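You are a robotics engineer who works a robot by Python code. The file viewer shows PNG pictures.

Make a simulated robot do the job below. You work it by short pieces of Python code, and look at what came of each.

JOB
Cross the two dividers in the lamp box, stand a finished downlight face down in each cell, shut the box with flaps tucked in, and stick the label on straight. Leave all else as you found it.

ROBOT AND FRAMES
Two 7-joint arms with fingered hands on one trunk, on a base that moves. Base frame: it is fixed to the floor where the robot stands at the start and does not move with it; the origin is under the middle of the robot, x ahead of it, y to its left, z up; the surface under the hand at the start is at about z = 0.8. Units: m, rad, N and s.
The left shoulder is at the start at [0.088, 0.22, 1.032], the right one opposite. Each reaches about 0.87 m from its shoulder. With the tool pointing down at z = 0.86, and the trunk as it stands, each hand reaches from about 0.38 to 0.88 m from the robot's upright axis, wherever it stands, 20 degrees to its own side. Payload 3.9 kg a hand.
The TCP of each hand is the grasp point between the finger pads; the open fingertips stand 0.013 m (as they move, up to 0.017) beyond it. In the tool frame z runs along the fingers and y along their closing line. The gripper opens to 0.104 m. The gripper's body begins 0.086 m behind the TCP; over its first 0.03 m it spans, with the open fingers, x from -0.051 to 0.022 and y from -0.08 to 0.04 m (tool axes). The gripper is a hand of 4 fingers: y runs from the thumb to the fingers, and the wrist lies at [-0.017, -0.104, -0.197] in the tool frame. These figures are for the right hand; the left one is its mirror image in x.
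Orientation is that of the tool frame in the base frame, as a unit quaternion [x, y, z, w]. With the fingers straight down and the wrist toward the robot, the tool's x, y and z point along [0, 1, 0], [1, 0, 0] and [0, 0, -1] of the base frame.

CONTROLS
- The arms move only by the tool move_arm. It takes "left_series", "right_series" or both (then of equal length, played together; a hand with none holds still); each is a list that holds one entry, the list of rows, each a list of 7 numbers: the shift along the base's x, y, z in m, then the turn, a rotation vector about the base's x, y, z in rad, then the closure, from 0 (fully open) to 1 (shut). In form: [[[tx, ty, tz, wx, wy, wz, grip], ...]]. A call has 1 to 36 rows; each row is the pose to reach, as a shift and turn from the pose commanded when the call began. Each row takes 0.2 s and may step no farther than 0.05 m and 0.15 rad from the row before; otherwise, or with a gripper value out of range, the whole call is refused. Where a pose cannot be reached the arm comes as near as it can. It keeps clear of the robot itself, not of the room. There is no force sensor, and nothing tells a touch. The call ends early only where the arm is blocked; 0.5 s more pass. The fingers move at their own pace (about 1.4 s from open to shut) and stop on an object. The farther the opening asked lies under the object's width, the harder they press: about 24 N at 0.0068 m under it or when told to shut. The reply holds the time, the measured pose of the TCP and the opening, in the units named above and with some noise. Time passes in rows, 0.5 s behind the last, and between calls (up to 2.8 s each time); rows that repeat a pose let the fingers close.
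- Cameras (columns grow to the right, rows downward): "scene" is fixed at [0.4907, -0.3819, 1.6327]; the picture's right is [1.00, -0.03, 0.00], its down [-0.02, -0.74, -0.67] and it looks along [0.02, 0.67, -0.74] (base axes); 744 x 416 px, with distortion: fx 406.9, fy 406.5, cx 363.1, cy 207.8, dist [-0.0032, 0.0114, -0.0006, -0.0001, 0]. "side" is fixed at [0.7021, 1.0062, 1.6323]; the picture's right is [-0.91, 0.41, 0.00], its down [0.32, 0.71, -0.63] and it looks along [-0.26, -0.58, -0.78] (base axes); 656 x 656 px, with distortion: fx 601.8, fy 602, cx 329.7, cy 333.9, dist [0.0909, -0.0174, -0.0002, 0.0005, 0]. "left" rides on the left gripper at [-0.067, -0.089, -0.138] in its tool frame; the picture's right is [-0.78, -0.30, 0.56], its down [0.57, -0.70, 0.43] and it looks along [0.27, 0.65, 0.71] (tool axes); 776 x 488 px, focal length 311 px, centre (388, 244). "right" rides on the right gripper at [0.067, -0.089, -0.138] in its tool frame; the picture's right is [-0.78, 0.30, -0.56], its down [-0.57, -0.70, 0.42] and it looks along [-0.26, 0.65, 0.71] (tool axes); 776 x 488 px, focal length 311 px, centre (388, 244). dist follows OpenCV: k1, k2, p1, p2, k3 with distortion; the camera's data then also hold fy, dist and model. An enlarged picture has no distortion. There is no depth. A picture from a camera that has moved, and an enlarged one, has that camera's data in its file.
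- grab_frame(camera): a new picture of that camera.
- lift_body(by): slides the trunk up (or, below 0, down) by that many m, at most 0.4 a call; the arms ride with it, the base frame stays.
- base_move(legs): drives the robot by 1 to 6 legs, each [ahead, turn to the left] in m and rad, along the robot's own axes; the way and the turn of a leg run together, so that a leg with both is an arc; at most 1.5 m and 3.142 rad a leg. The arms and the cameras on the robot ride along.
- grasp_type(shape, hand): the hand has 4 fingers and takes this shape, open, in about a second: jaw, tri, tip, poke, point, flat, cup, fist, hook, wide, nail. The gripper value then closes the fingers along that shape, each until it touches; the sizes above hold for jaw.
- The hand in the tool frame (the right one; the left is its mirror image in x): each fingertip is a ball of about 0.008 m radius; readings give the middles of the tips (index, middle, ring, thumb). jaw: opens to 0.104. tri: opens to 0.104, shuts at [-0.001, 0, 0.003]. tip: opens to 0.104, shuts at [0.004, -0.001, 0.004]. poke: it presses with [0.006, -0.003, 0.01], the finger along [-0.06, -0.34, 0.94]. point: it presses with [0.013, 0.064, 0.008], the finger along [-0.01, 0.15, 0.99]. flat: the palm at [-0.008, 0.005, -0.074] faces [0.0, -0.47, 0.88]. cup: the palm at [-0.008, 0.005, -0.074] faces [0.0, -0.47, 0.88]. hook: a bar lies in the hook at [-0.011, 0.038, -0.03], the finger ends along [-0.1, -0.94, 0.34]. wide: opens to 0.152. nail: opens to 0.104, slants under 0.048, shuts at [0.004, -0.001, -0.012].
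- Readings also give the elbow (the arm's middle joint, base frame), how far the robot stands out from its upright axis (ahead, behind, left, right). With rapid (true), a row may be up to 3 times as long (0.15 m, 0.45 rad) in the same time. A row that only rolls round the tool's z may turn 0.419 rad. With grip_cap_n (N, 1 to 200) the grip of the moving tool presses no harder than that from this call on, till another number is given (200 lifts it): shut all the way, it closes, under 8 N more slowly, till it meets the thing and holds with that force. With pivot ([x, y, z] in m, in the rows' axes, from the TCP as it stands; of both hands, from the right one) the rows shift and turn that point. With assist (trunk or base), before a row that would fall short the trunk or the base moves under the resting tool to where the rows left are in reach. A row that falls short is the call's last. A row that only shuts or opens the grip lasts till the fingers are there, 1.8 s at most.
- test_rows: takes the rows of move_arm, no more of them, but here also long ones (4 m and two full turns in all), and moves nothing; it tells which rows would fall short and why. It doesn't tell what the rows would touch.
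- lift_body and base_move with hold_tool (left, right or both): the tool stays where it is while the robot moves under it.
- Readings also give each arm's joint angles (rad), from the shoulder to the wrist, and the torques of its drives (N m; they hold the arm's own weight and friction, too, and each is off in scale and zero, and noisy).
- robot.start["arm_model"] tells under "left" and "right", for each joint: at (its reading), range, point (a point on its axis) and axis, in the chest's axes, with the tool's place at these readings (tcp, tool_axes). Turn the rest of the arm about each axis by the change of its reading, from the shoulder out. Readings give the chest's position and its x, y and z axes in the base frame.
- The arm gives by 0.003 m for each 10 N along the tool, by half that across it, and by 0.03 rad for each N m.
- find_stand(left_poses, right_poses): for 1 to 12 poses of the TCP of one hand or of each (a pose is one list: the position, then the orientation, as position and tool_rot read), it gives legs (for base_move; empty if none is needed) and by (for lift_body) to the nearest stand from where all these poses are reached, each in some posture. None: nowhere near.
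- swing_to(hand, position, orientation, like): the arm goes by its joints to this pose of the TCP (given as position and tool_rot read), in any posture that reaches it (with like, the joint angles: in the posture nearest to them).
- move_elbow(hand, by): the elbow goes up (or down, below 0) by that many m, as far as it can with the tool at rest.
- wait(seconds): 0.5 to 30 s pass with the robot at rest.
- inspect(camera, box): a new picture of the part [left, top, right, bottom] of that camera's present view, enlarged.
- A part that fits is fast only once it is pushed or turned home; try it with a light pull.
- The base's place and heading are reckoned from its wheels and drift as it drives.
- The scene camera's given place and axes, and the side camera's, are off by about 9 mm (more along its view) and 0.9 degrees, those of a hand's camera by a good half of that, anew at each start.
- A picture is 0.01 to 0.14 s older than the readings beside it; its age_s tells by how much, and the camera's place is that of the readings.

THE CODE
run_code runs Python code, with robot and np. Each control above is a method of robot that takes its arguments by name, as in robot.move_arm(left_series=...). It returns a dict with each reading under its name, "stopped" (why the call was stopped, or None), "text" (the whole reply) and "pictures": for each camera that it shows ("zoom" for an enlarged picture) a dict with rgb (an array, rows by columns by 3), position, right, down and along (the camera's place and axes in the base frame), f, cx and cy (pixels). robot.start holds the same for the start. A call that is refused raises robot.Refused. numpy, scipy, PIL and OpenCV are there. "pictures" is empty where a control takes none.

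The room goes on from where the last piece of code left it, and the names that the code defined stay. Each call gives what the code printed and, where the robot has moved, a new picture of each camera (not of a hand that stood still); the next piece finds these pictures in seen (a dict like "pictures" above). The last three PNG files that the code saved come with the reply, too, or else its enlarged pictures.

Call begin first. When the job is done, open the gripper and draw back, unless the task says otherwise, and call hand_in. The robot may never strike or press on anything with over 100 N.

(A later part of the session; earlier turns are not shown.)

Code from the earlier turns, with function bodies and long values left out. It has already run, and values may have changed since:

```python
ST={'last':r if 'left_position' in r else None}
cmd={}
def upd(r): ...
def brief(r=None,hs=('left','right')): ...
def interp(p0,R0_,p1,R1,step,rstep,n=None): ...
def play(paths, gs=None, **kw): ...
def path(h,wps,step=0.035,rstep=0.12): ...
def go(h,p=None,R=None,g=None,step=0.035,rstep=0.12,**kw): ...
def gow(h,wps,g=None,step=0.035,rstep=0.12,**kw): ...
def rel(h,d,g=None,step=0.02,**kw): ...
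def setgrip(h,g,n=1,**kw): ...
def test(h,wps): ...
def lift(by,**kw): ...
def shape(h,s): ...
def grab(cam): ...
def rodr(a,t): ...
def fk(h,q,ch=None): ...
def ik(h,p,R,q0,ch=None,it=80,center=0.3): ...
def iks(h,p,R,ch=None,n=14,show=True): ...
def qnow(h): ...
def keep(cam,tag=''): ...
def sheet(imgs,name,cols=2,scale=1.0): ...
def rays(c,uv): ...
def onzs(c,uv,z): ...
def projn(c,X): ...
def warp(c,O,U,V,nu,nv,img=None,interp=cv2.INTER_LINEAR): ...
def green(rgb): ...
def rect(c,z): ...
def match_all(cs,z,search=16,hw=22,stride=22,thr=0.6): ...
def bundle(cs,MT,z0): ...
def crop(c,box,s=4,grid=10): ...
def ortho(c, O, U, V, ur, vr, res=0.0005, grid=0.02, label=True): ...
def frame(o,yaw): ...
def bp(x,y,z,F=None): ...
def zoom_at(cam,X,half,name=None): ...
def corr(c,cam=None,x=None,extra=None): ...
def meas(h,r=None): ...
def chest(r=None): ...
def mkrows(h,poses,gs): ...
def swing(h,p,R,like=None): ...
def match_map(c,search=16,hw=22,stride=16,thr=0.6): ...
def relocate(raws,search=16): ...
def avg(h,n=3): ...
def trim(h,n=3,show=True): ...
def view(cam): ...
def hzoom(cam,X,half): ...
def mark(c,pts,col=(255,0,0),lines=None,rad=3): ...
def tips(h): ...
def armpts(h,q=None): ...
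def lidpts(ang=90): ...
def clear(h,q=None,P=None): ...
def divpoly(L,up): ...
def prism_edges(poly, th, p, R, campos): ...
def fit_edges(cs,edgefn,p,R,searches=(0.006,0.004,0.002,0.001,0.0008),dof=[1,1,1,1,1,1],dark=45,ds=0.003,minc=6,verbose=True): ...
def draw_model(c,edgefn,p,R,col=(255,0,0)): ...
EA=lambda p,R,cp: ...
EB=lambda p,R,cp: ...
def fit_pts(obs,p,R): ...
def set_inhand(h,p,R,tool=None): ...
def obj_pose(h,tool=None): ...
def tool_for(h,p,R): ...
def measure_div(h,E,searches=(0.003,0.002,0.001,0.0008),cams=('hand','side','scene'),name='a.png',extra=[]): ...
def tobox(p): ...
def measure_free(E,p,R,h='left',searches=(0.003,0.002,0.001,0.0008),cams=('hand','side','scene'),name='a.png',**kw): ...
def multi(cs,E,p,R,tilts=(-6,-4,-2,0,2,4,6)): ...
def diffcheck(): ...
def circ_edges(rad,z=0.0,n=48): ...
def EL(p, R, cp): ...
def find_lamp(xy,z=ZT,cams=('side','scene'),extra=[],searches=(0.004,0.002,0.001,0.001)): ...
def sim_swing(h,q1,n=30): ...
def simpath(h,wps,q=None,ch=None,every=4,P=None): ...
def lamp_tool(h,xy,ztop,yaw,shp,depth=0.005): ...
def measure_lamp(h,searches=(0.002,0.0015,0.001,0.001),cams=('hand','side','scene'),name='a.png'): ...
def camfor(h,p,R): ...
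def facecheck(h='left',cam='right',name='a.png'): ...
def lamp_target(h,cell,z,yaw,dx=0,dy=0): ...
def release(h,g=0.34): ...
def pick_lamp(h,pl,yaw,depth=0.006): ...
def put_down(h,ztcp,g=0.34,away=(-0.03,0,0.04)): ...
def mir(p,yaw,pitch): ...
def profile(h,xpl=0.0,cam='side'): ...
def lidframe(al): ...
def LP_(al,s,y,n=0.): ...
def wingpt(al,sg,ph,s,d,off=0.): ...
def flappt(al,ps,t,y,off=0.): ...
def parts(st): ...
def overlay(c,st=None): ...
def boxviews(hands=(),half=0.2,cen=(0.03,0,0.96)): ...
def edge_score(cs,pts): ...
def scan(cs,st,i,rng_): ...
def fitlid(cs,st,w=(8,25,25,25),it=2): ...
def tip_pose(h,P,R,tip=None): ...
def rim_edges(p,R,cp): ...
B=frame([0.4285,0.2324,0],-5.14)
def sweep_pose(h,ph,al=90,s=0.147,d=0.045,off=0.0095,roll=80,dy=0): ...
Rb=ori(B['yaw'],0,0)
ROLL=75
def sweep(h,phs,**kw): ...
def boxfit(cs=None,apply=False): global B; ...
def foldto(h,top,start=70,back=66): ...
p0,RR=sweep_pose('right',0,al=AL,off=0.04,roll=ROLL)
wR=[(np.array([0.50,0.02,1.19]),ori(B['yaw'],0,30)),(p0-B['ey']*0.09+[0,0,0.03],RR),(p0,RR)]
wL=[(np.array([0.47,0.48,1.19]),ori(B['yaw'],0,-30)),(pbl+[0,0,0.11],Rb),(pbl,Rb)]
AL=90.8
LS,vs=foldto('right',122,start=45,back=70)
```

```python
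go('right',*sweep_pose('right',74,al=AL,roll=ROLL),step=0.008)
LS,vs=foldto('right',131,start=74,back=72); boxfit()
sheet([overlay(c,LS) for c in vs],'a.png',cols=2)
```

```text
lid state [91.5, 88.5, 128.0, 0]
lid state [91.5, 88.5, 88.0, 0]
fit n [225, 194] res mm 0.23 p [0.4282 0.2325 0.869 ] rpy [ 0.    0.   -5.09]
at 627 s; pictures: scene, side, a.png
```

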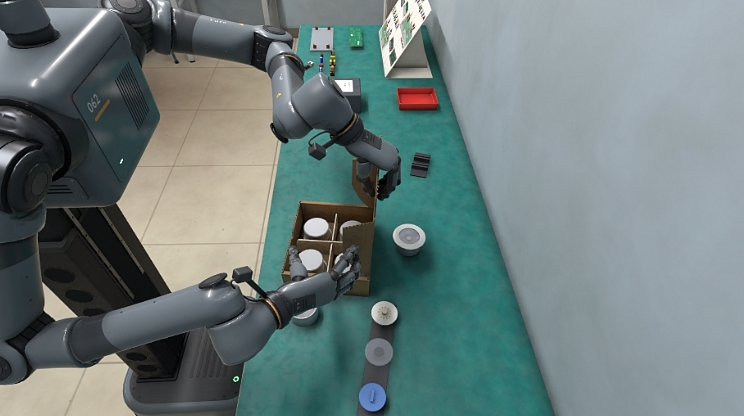

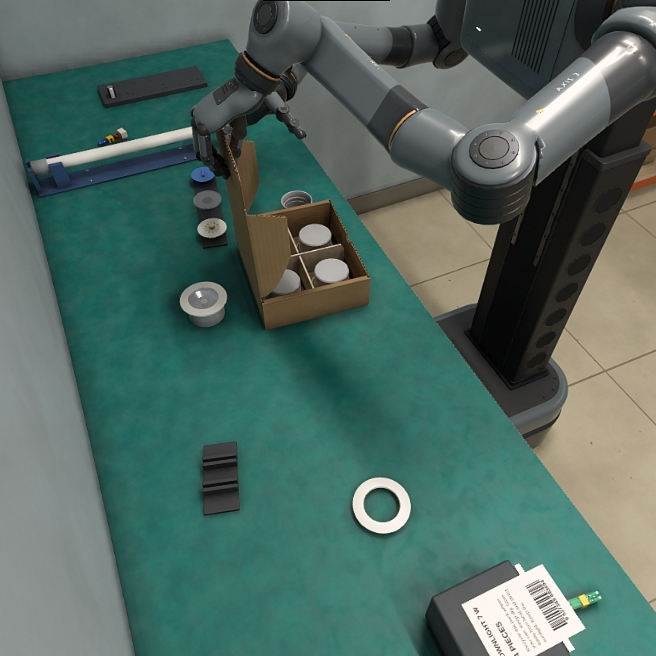

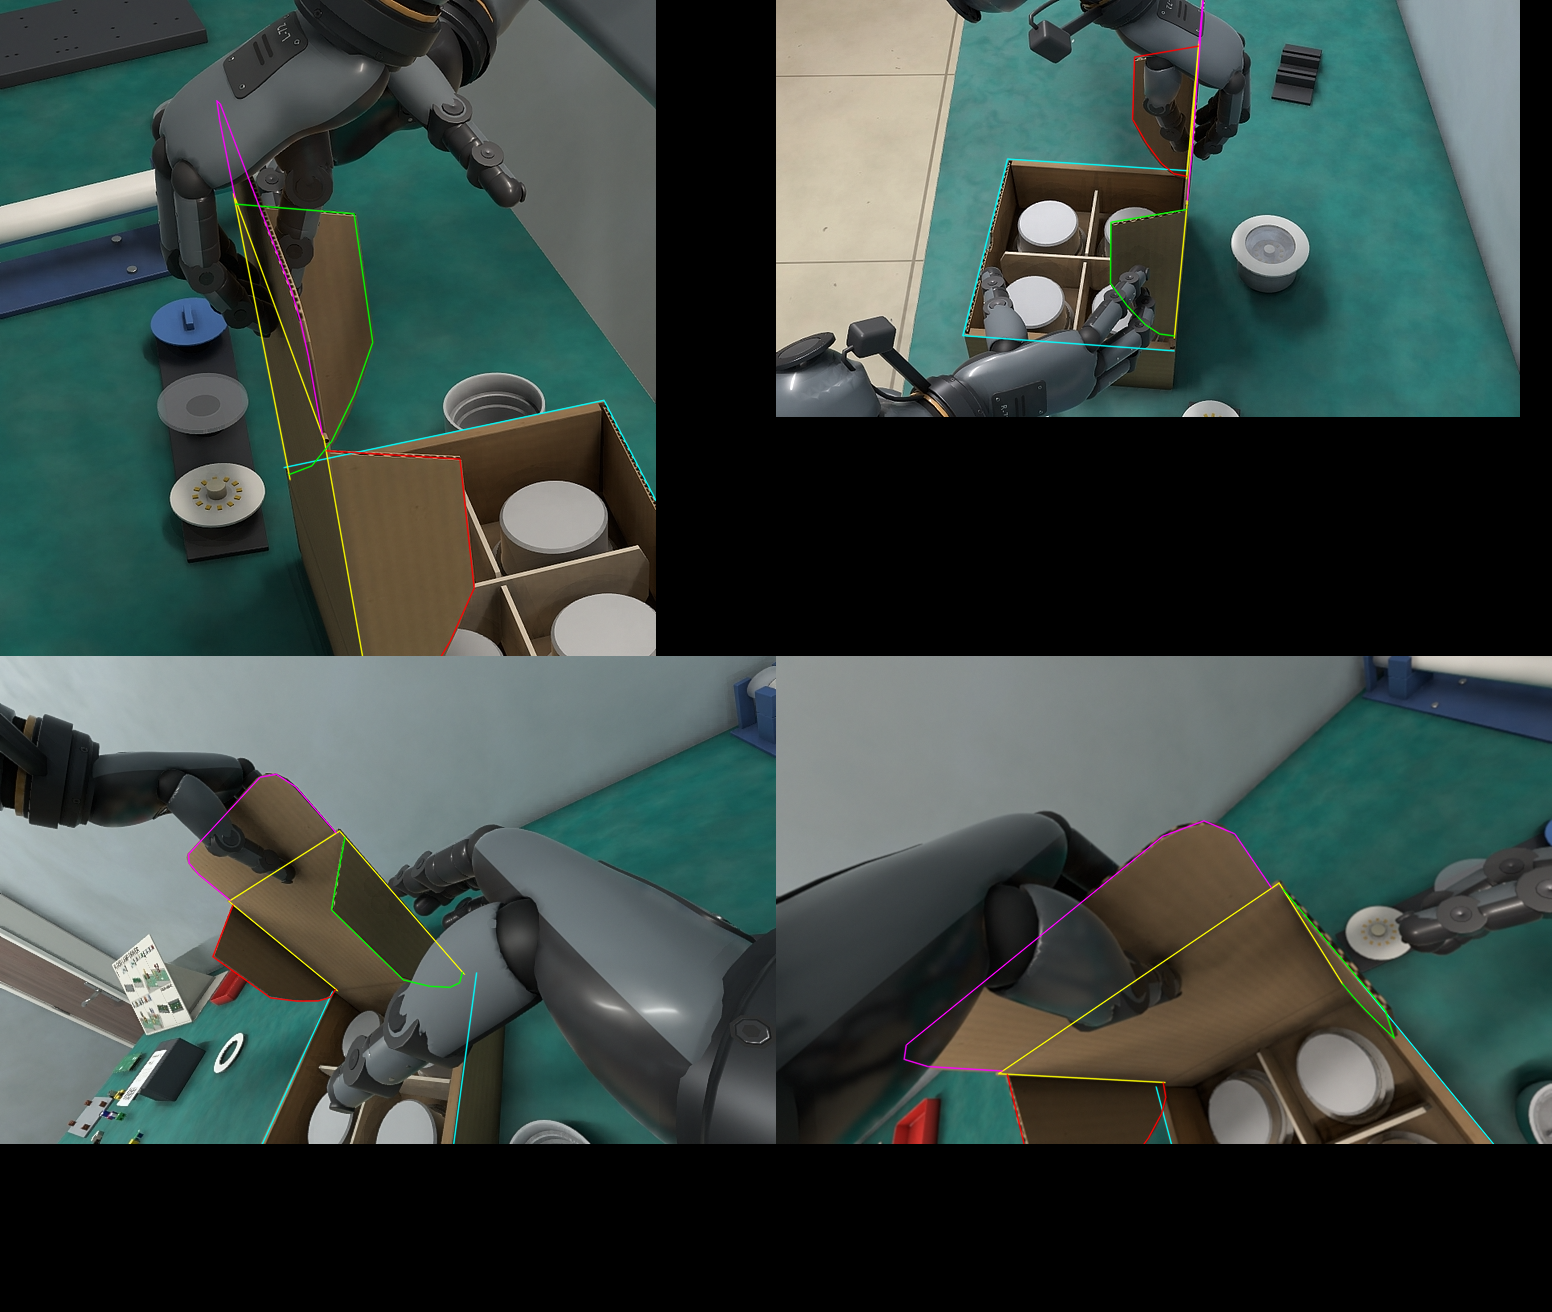

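```python
AL=91.5
pc=LP_(AL,0.115,-0.088,0.030)
rel('right',-B['ey']*0.035,step=0.02)
go('right',pc-B['ey']*0.07,RR,step=0.025)
go('right',pc,RR,step=0.015); trim('right')
setgrip('right',0.33,grip_cap_n=4)
print(tobox(tips('right')))
setgrip('left',0.5,grip_cap_n=12)
brief()
vs=boxviews(('right','left'),half=0.18,cen=(0.07,-0.04,1.0))
LS=fitlid(vs,LS,w=(2,3,3,3))
sheet([overlay(c,LS) for c in vs],'a.png',cols=2)
```

```text
trim right [-1.   0.5 -3.1]
[[ 0.1137 -0.0812  0.9947]
 [ 0.1148 -0.0871  0.9735]
 [ 0.1147 -0.0966  0.9534]
 [ 0.029  -0.0845  0.9848]]
left p [0.529  0.1951 1.0575] err [ 0.0008  0.0018 -0.0015] rerr [ 0.003 -0.    -0.   ] w 0.0517 elb [0.288 0.538 1.193] q [ 1.16  0.52 -1.12  1.79  0.65 -1.5   1.29]
right p [0.4921 0.1387 0.9857] err [ 0.0002  0.0004 -0.    ] rerr [-0.005  0.005  0.003] w 0.0683 elb [ 0.025 -0.077  0.996] q [-0.09  0.36 -0.08  2.02  1.24 -0.77  0.56]
t 635.3 stopped None chest [-0.0579, 0.2418, 1.2672] base [-0.0612, 0.2434, 0.04]
lid state [91.0, 89.5, 87.0, -1.0]
at 635 s; pictures: scene, right, left, side, a.png
```

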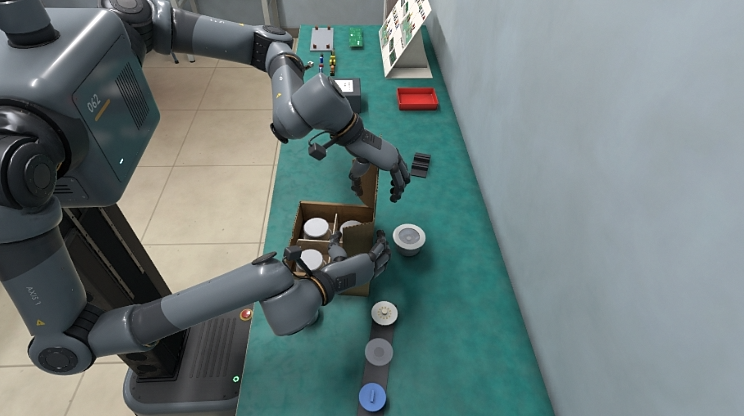

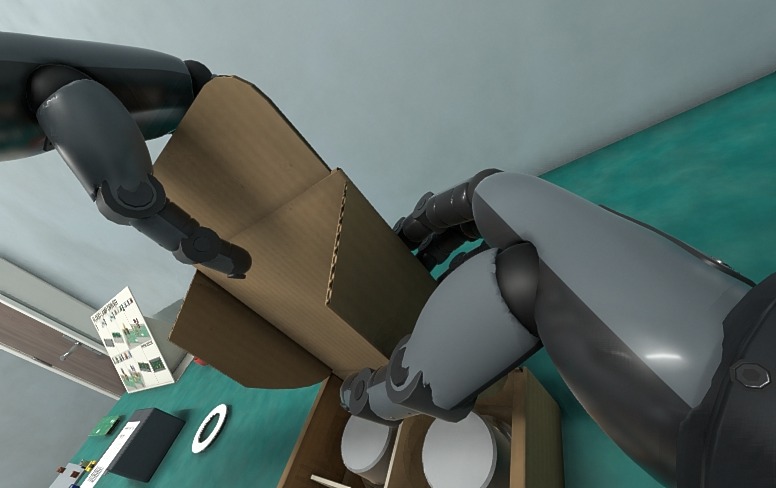

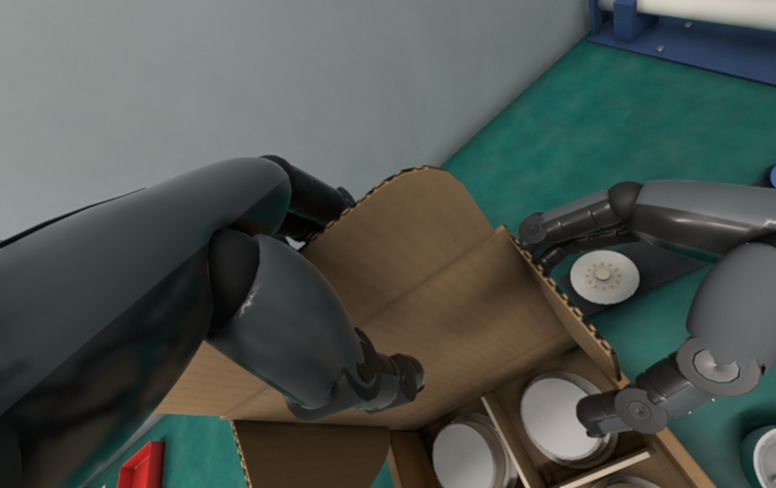

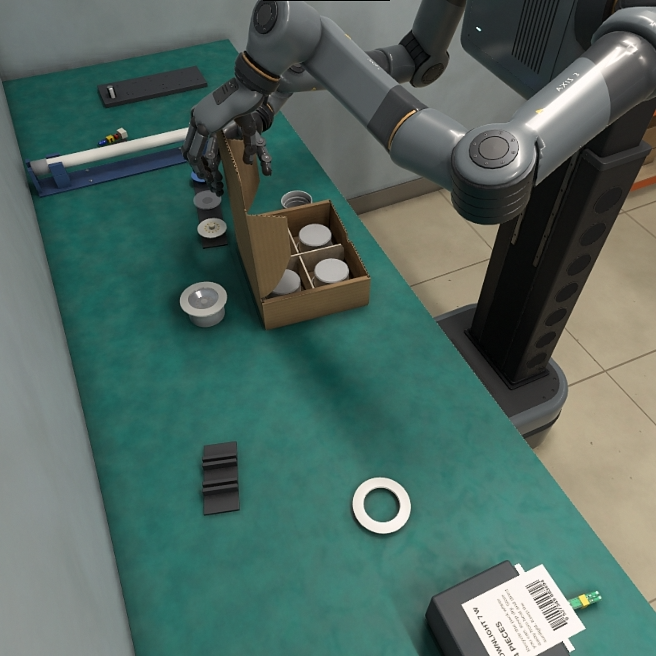

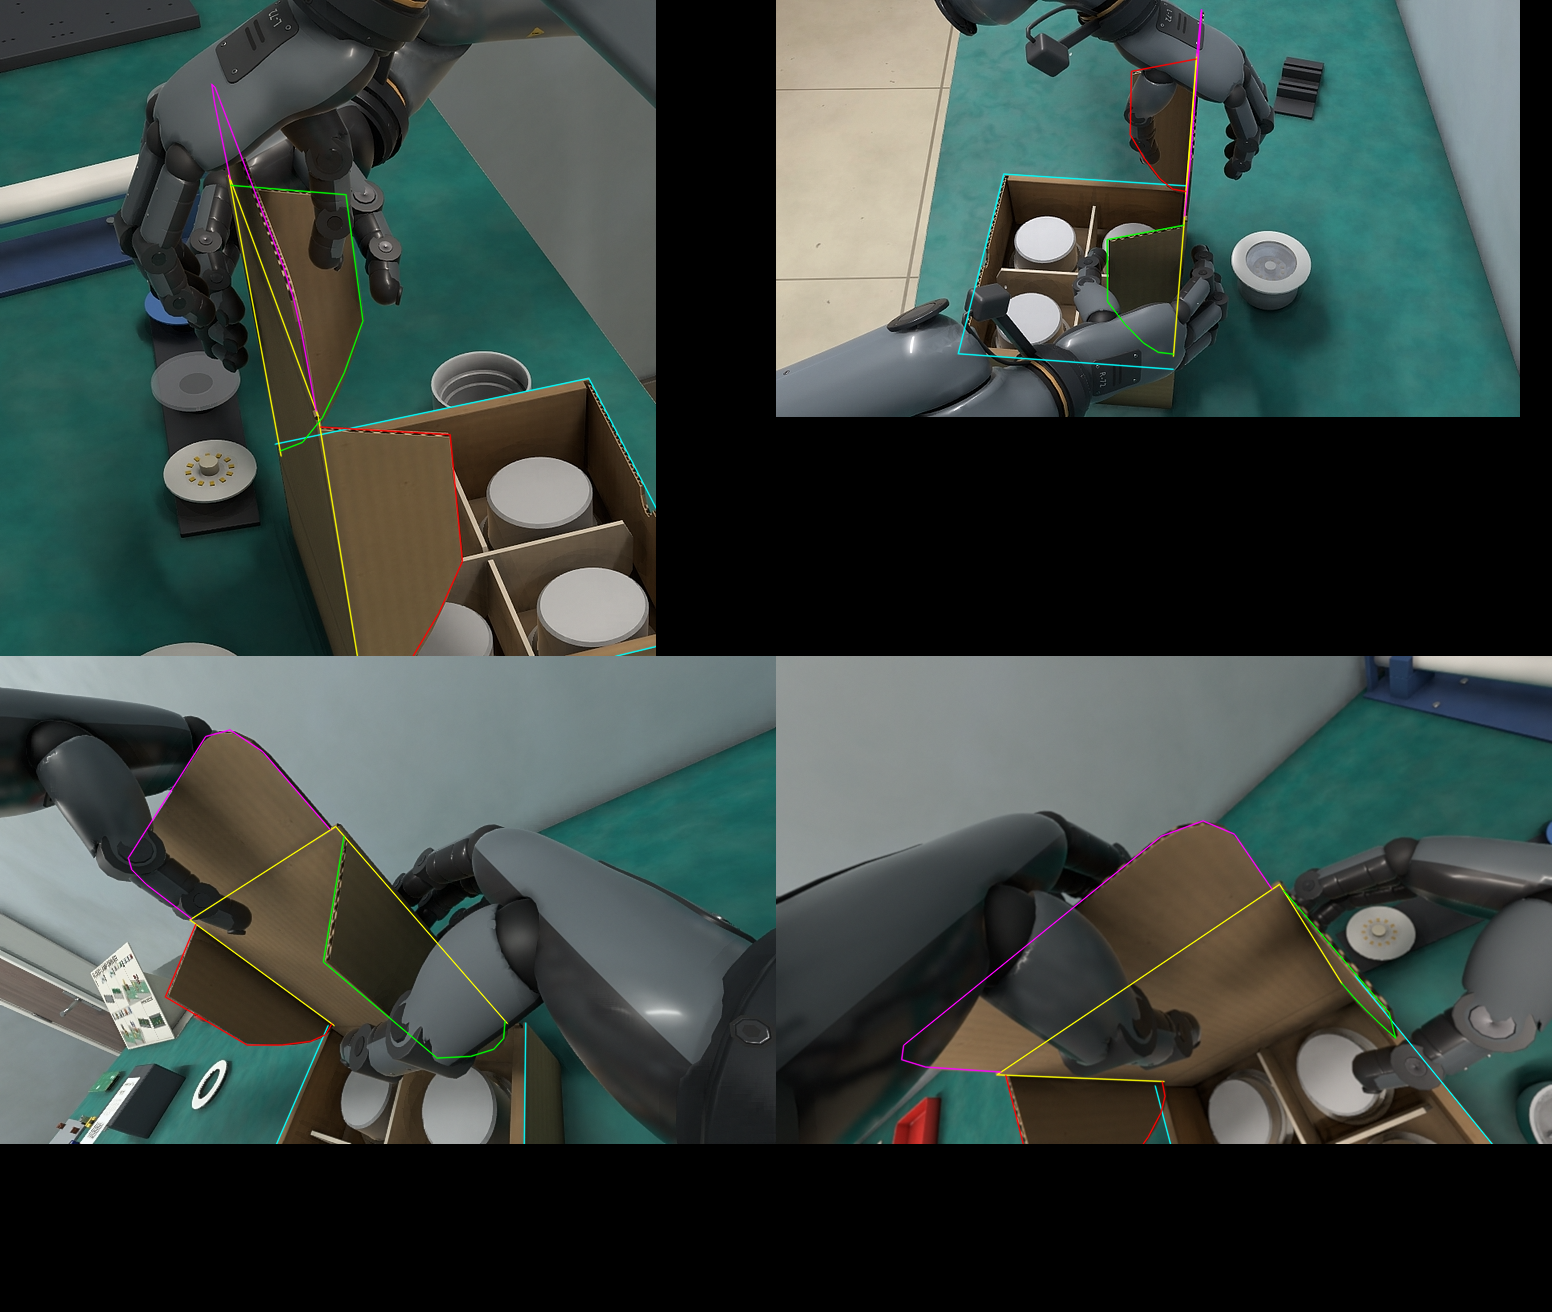

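```python
setgrip('right',0.365,grip_cap_n=4)
AL=91
def fl_pose(ps,al=None,t=0.046,off=0.0095,y=-0.037):
    return tip_pose('left',flappt(al or AL,ps,t,y,off),Rb)
simpath('left',[fl_pose(0,off=0.03)]+[fl_pose(a) for a in range(0,151,30)],every=2)
rel('left',[0,0,0.05],step=0.02); setgrip('left',0.0)
go('left',*fl_pose(0,off=0.014),step=0.012)
print(tobox(tips('left')))
play({'left':[fl_pose(a) for a in np.arange(0,61,5)]})
vs=boxviews(('right','left'),half=0.18,cen=(0.07,-0.02,1.02))
LS=fitlid(vs,[90,88.5,88,60],w=(3,3,3,15)); boxfit()
sheet([overlay(c,LS) for c in vs],'a.png',cols=2)
```

```text
[0.514 0.197 1.083] e 0.000 mg 0.46 [ 1.2   0.56 -1.11  1.87  0.7  -1.55  1.32] [0.279 0.191 0.159 0.146 0.074 0.119]
[0.479 0.203 1.108] e 0.000 mg 0.41 [ 1.26  0.64 -1.13  2.03  0.79 -1.6   1.41] [0.3   0.217 0.202 0.187 0.114 0.162]
[0.434 0.207 1.094] e 0.000 mg 0.32 [ 1.28  0.72 -1.22  2.19  0.8  -1.61  1.55] [0.318 0.238 0.229 0.208 0.138 0.189]
[0.424 0.208 1.048] e 0.000 mg 0.31 [ 1.27  0.73 -1.35  2.2   0.7  -1.54  1.63] [0.318 0.237 0.223 0.189 0.126 0.178]
[0.437 0.207 1.027] e 0.000 mg 0.37 [ 1.26  0.71 -1.4   2.15  0.67 -1.48  1.63] [0.314 0.229 0.205 0.168 0.107 0.16 ]
worst clear 0.074 margin 0.29177850128889515
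[[ 0.1165 -0.0358  1.1044]
 [ 0.1175 -0.0128  1.1044]
 [ 0.1165  0.0112  1.1082]
 [-0.0024 -0.0233  1.1082]]
lid state [86.0, 85.5, 84.0, 31.0]
fit n [212, 143] res mm 0.24 p [0.4293 0.2326 0.869 ] rpy [ 0.    0.   -4.47]
at 647 s; pictures: scene, left, side, a.png
```

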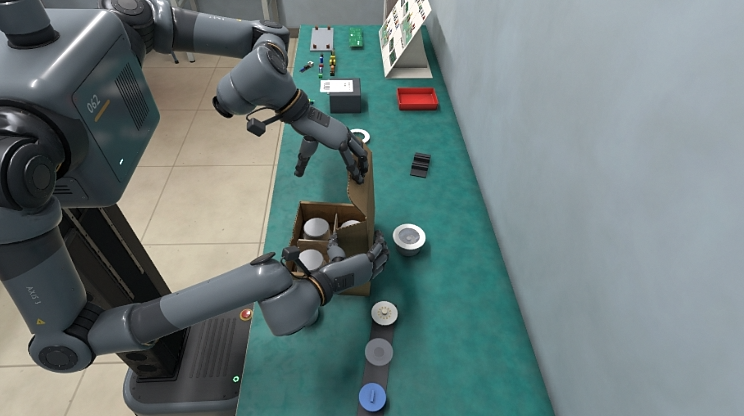

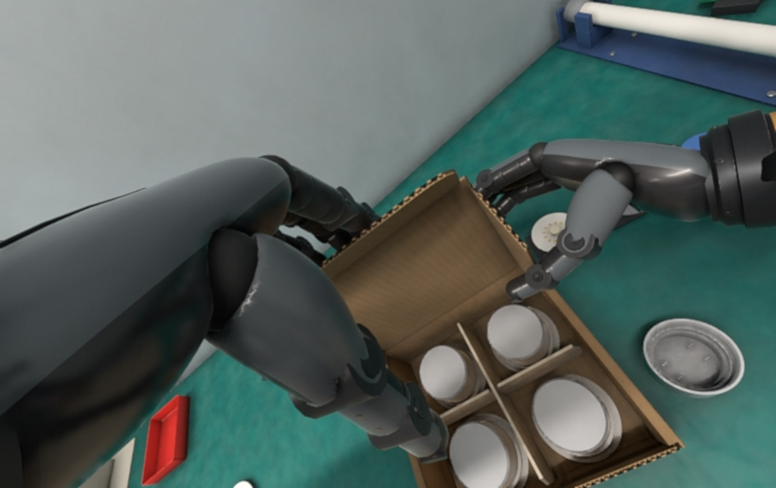

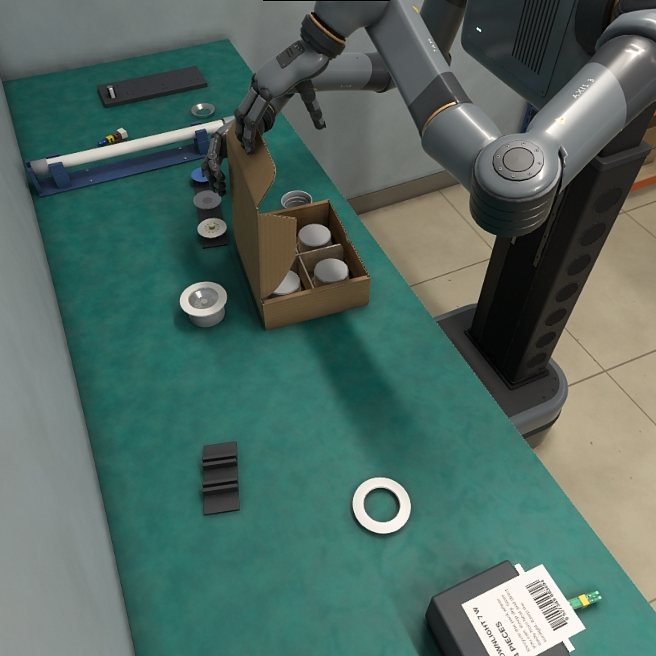

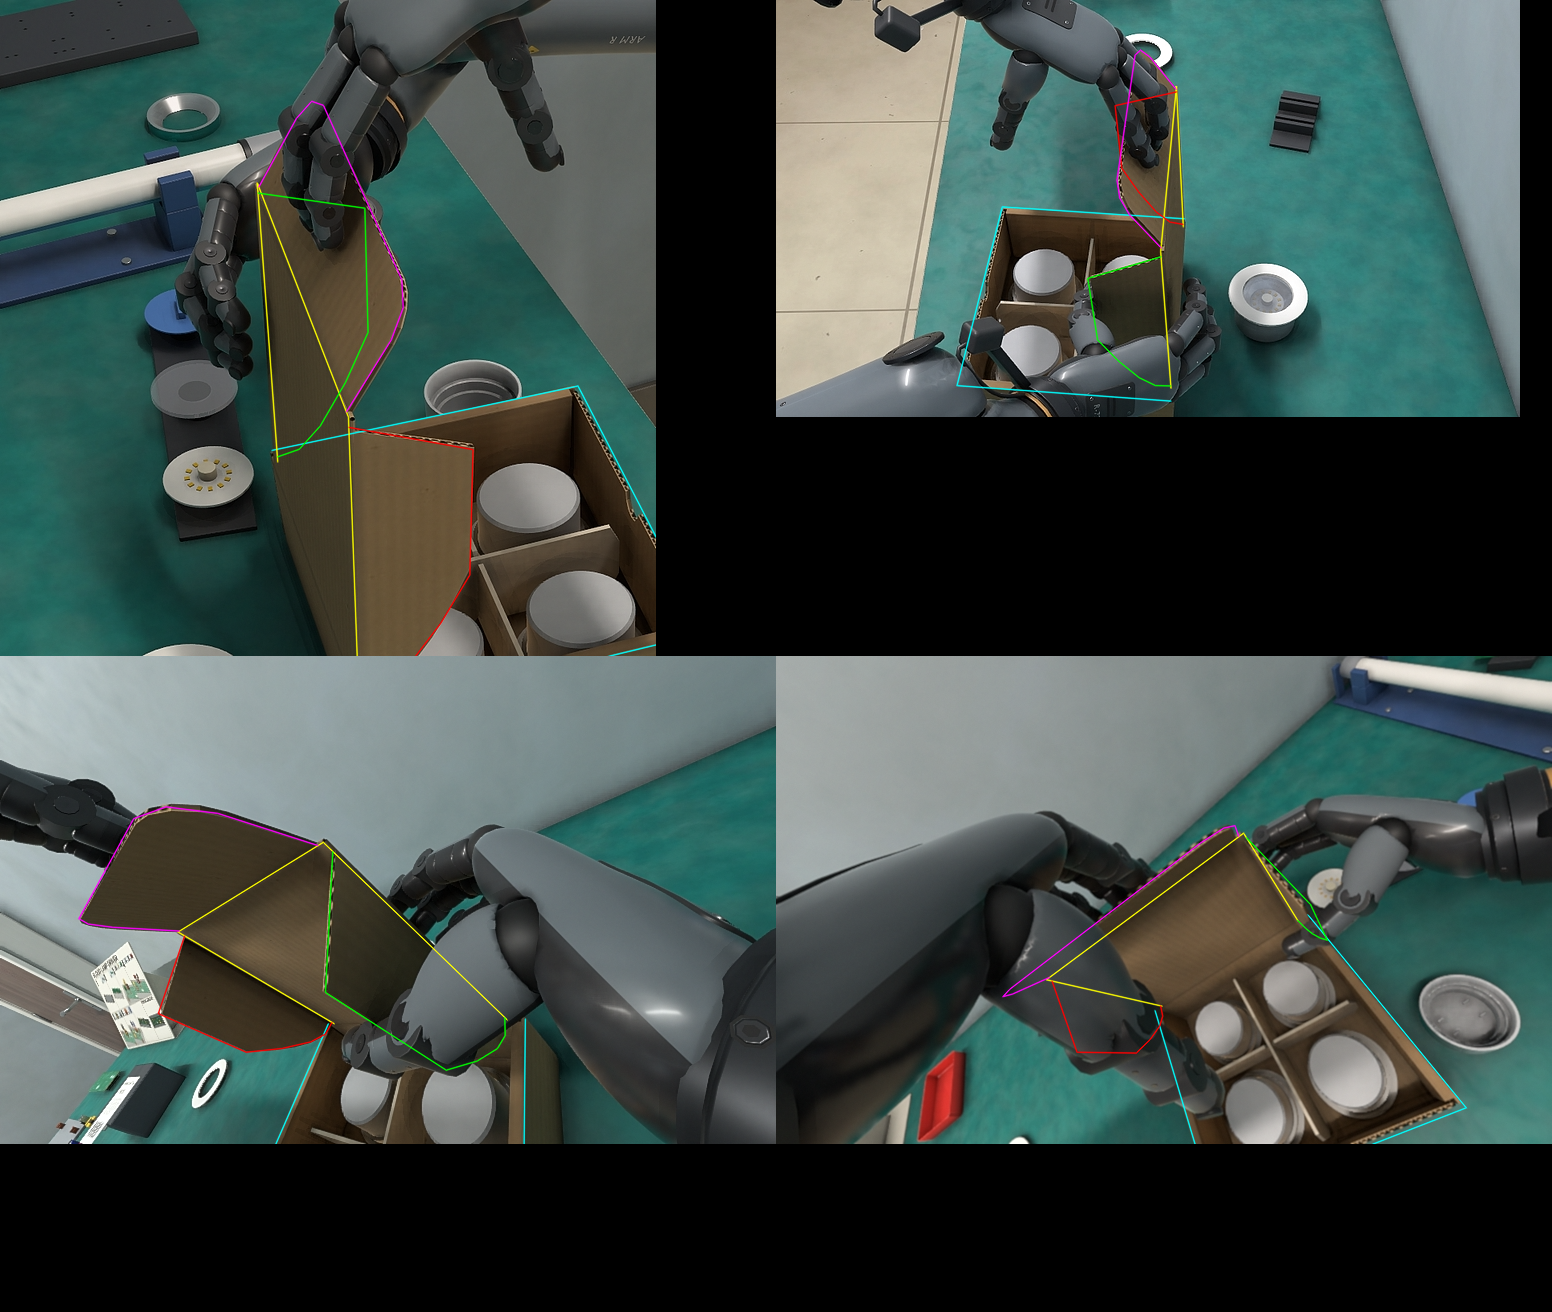

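```python
brief(); print(tobox(tips('right'))); print(tobox(tips('left')))
print(np.array(ST['last']['right_fingertips']), np.array(ST['last']['left_fingertips']))
p,R=boxfit(apply=True)
vs=[zoom_at('side',bp(0.07,0,1.06),0.1),zoom_at('scene',bp(0.07,-0.05,1.03),0.1),view('right'),view('left')]
LS=fitlid(vs,[86,88,86,35],w=(3,5,5,12))
print(tobox(flappt(LS[0],LS[3],0.0,0)),tobox(flappt(LS[0],LS[3],0.063,0)))
sheet([overlay(c,LS) for c in vs],'a.png',cols=2)
```

```text
left p [0.4355 0.2084 1.0986] err [0.001  0.0016 0.0048] rerr [-0.003 -0.011  0.003] w 0.1036 elb [0.279 0.568 1.19 ] q [ 1.12  0.61 -1.08  2.17  0.68 -1.73  1.43]
right p [0.4905 0.1399 0.9858] err [-0.0014  0.0016  0.0001] rerr [-0.009  0.001 -0.001] w 0.0659 elb [ 0.024 -0.072  0.992] q [-0.1   0.34 -0.08  2.02  1.24 -0.78  0.55]
t 646.6 stopped None chest [-0.0602, 0.2421, 1.2664] base [-0.0612, 0.2434, 0.04]
[[ 0.1098 -0.0805  0.9949]
 [ 0.1116 -0.0854  0.9745]
 [ 0.1112 -0.0953  0.954 ]
 [ 0.028  -0.0835  0.9844]]
[[ 0.0686 -0.0354  1.096 ]
 [ 0.0699 -0.0119  1.0951]
 [ 0.0683  0.0116  1.0997]
 [-0.0524 -0.0238  1.0969]]
[[ 0.0104  0.0398  0.0034]
 [-0.0106  0.0416  0.0042]
 [-0.033   0.0412  0.0001]
 [-0.0005 -0.042   0.0033]] [[-0.0123  0.0594  0.0033]
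 [ 0.0112  0.0608  0.0042]
 [ 0.0347  0.0593 -0.0005]
 [-0.0004 -0.0616  0.001 ]]
fit n [213, 142] res mm 0.24 p [0.4293 0.2326 0.869 ] rpy [ 0.    0.   -4.48]
lid state [86.0, 89.0, 86.0, 32.0]
[0.0853 0.     1.0585] [0.0483 0.     1.1095]
at 647 s; pictures: a.png
```

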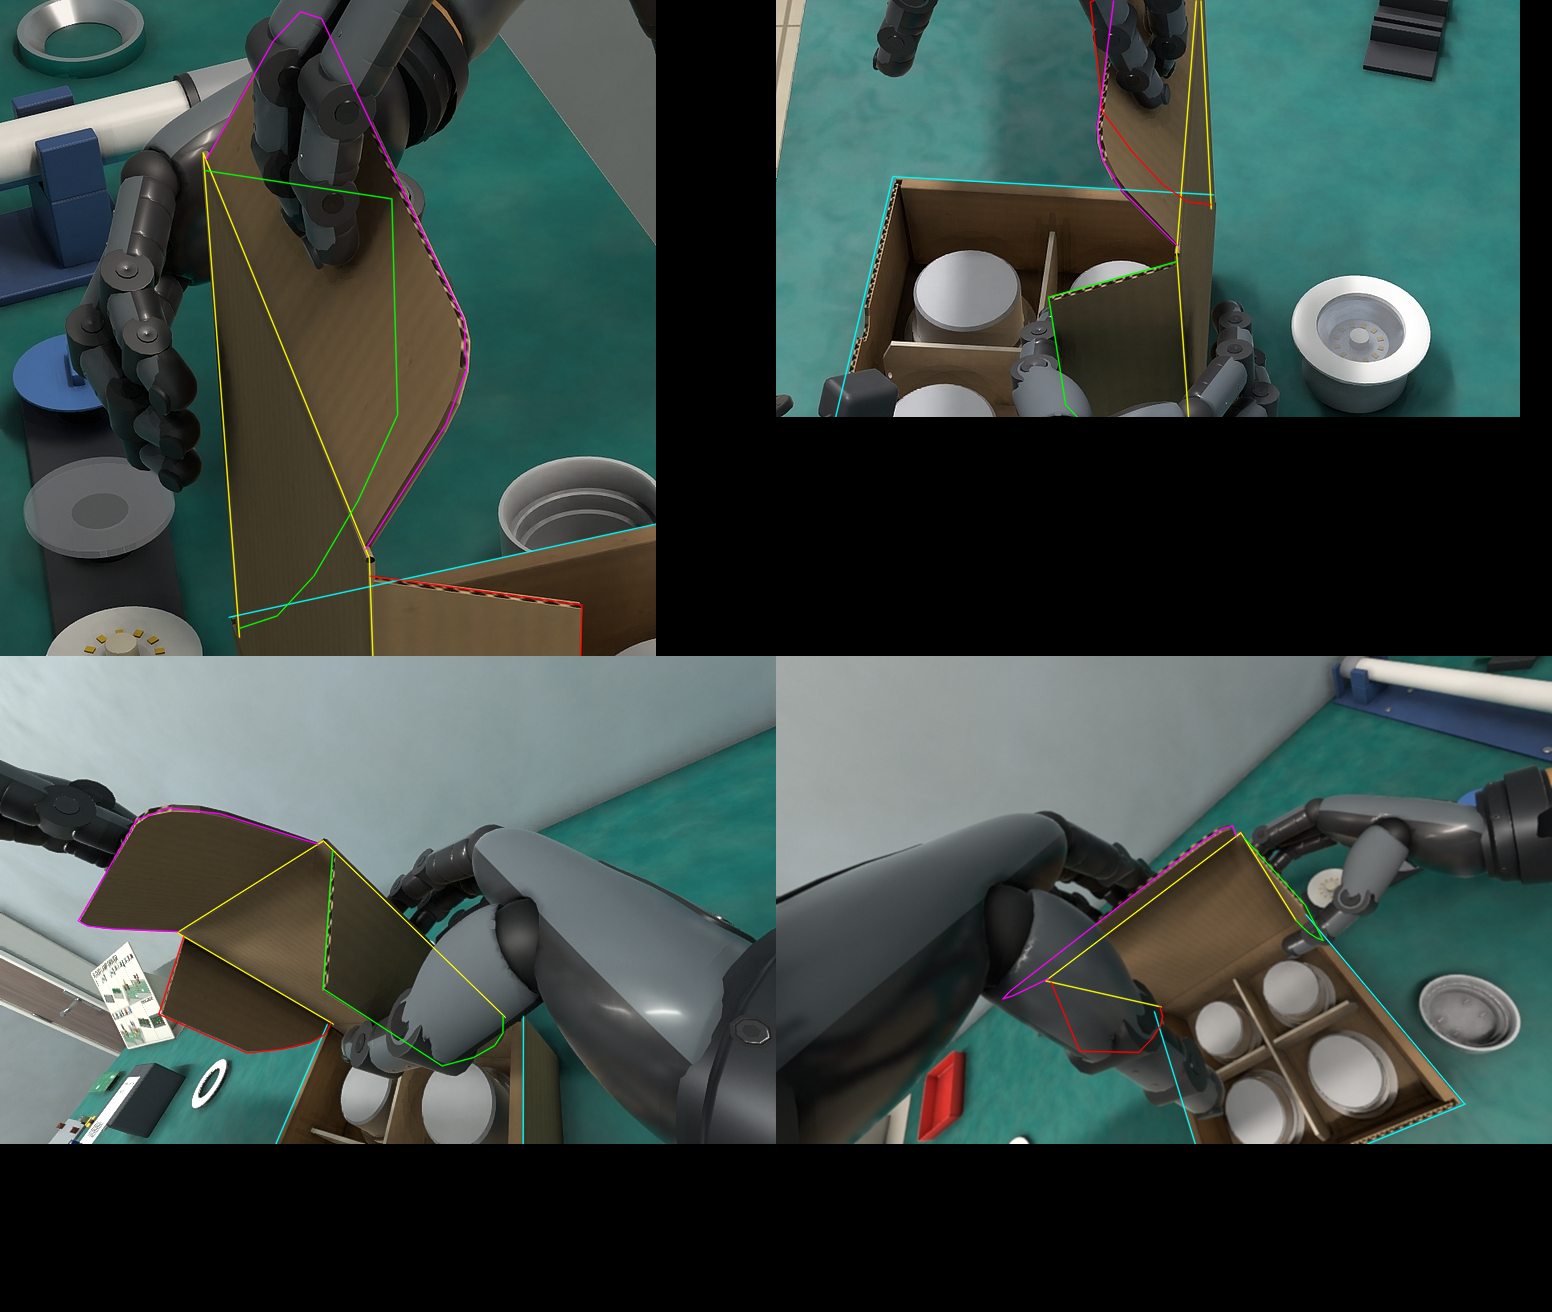

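```python
setgrip('right',0.365,grip_cap_n=10)
AL=86
yy=-0.0355
go('left',*fl_pose(33,t=0.043,y=yy),step=0.003)
brief()
play({'left':[fl_pose(a,t=0.043+0.002*(a-33)/57,y=yy) for a in np.arange(37,91,4)]})
brief(); print(tobox(tips('left'))[:3])
def flv(): return [zoom_at('side',bp(0.06,0,1.02),0.13),zoom_at('scene',bp(0.06,-0.03,1.0),0.13),view('right'),view('left')]
boxfit(apply=True); vs=flv()
LS=fitlid(vs,[86,88,87,85],w=(3,3,3,20))
sheet([overlay(c,LS) for c in vs],'a.png',cols=2)
```

```text
left p [0.4356 0.2113 1.1019] err [-0.      0.0021  0.0003] rerr [0.002 0.004 0.003] w 0.1026 elb [0.282 0.57  1.194] q [ 1.13  0.62 -1.06  2.16  0.7  -1.74  1.43]
right p [0.4917 0.1403 0.9839] err [-0.0002  0.002  -0.0018] rerr [-0.008  0.002  0.   ] w 0.0638 elb [ 0.024 -0.072  0.992] q [-0.1   0.34 -0.08  2.02  1.24 -0.78  0.55]
t 648.4 stopped None chest [-0.0593, 0.2424, 1.2662] base [-0.0611, 0.2434, 0.04]
left p [0.4092 0.2138 1.0726] err [0.0006 0.0024 0.0039] rerr [-0.002 -0.015 -0.   ] w 0.1042 elb [0.269 0.579 1.176] q [ 1.06  0.63 -1.13  2.25  0.6  -1.74  1.48]
right p [0.4911 0.138  0.9852] err [-0.0008 -0.0003 -0.0005] rerr [-0.007  0.001  0.001] w 0.0664 elb [ 0.024 -0.072  0.992] q [-0.1   0.34 -0.08  2.02  1.24 -0.78  0.55]
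t 651.7 stopped None chest [-0.0595, 0.242, 1.2654] base [-0.0611, 0.2434, 0.04]
[[ 0.0405 -0.0341  1.07  ]
 [ 0.0442 -0.0102  1.0696]
 [ 0.0412  0.0137  1.074 ]]
fit n [205, 101] res mm 0.26 p [0.4329 0.2343 0.869 ] rpy [ 0.    0.   -1.92]
lid state [83.0, 88.0, 84.0, 78.0]
at 652 s; pictures: scene, left, side, a.png
```

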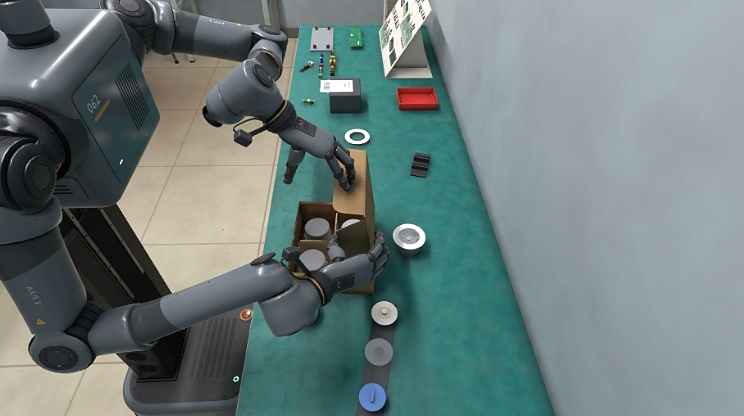

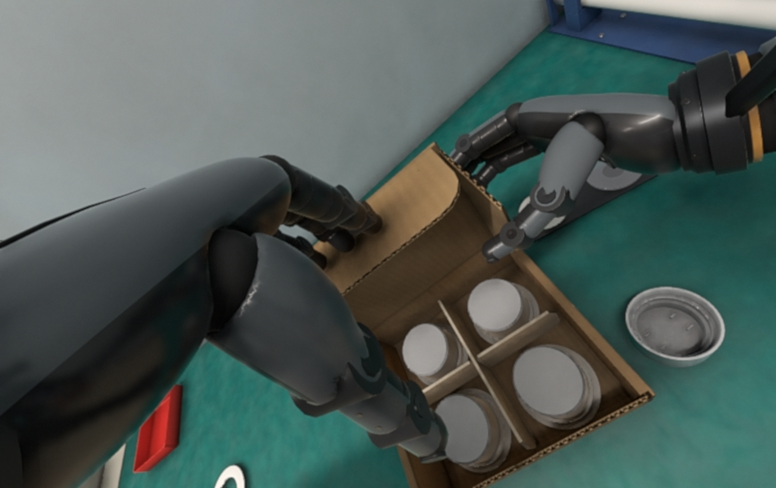

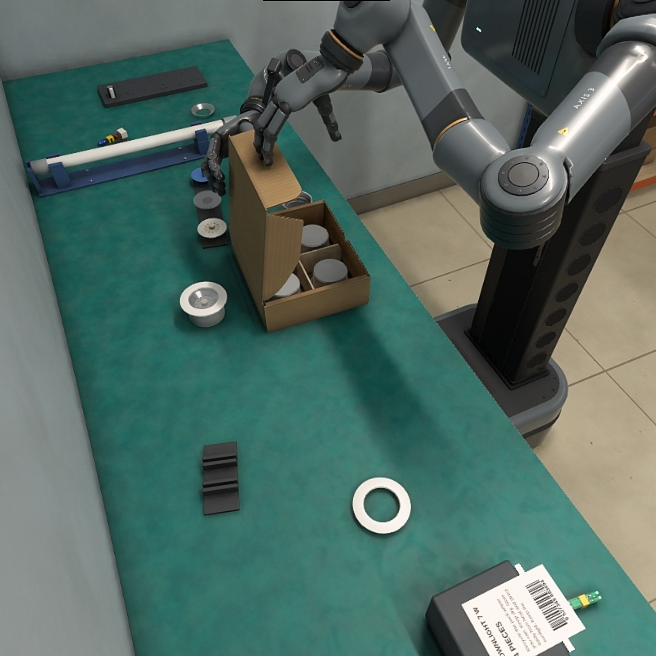

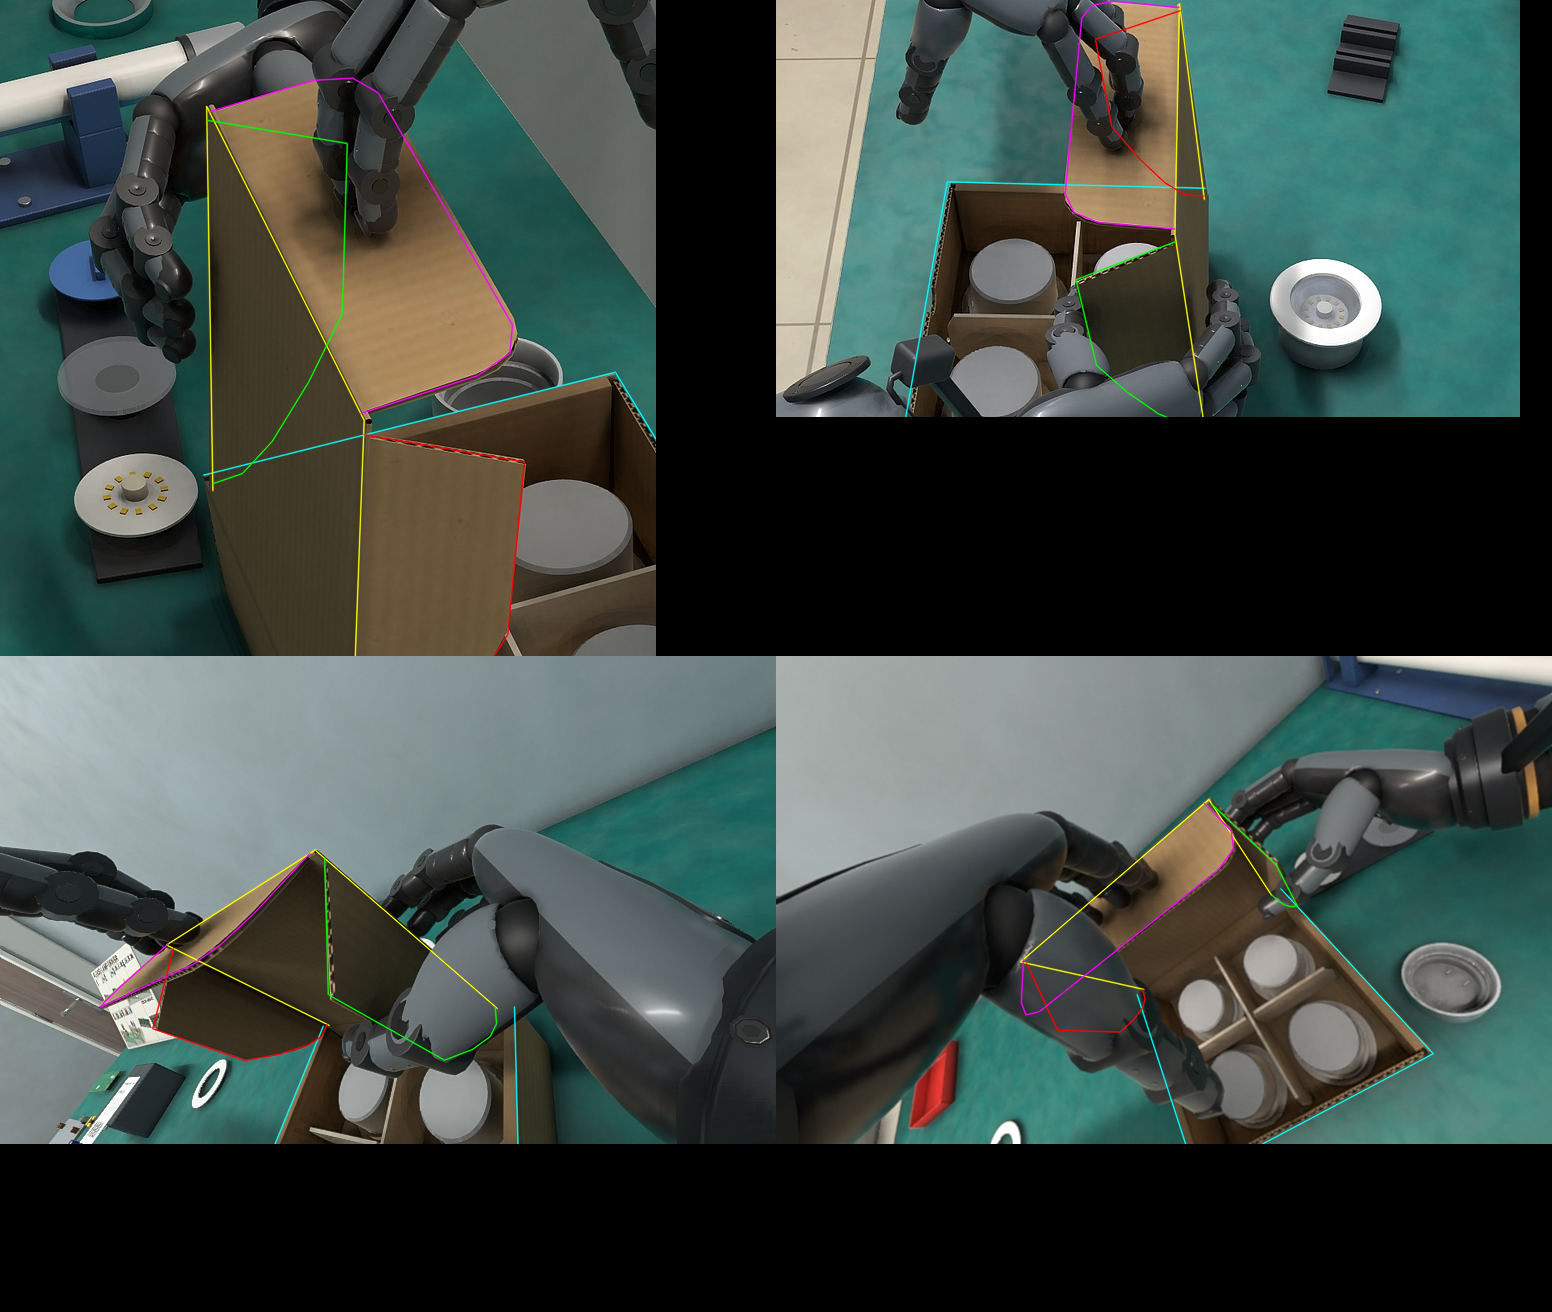

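```python
def flapcoords(P,al,ps):
    o=flappt(al,ps,0,0); et=flappt(al,ps,1,0)-o; eo=flappt(al,ps,0,0,1)-o
    d=np.array(P)-o; return np.stack([d@et,d@B['ey'],d@eo],-1)
print(flapcoords(tips('left')[:3],83,78))
pt=cmd['left'][0]+cmd['left'][1].apply([-0.012,0.059,0.003]); t0,y0,o0=flapcoords(pt,83,78); print(t0,y0,o0)
pa=[fl_pose(a,al=83+2*(a-78)/34,t=t0-0.008*np.radians(a-78+0),off=o0,y=y0) for a in np.linspace(78,112,10)[1:]]
play({'left':pa}); brief()
boxfit(apply=True); vs=flv()
LS=fitlid(vs,[85,88,86,110],w=(3,3,3,15))
print(flapcoords(tips('left')[:3],LS[0],LS[3]))
sheet([overlay(c,LS) for c in vs],'a.png',cols=2)
```

```text
[[ 0.041  -0.0377  0.0089]
 [ 0.0363 -0.0139  0.0089]
 [ 0.0386  0.0101  0.0131]]
0.04126761654512756 -0.03898836442947642 0.0045025053582906155
left p [0.4202 0.2129 1.0508] err [-0.0011  0.0019  0.0021] rerr [-0.    -0.006 -0.003] w 0.1013 elb [0.264 0.579 1.166] q [ 1.04  0.63 -1.16  2.2   0.56 -1.69  1.47]
right p [0.4918 0.1388 0.9859] err [-0.0001  0.0005  0.0002] rerr [-0.008  0.002  0.   ] w 0.0666 elb [ 0.022 -0.072  0.99 ] q [-0.09  0.34 -0.08  2.02  1.24 -0.78  0.56]
t 653.9 stopped None chest [-0.0595, 0.2423, 1.2654] base [-0.0612, 0.2434, 0.04]
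fit n [198, 128] res mm 0.22 p [0.4333 0.2342 0.869 ] rpy [ 0.   0.  -1.8]
lid state [88.0, 88.0, 84.0, 116.0]
[[ 0.0463 -0.0374  0.0128]
 [ 0.0442 -0.0152  0.0105]
 [ 0.0413  0.0093  0.0138]]
at 654 s; pictures: scene, left, side, a.png
```

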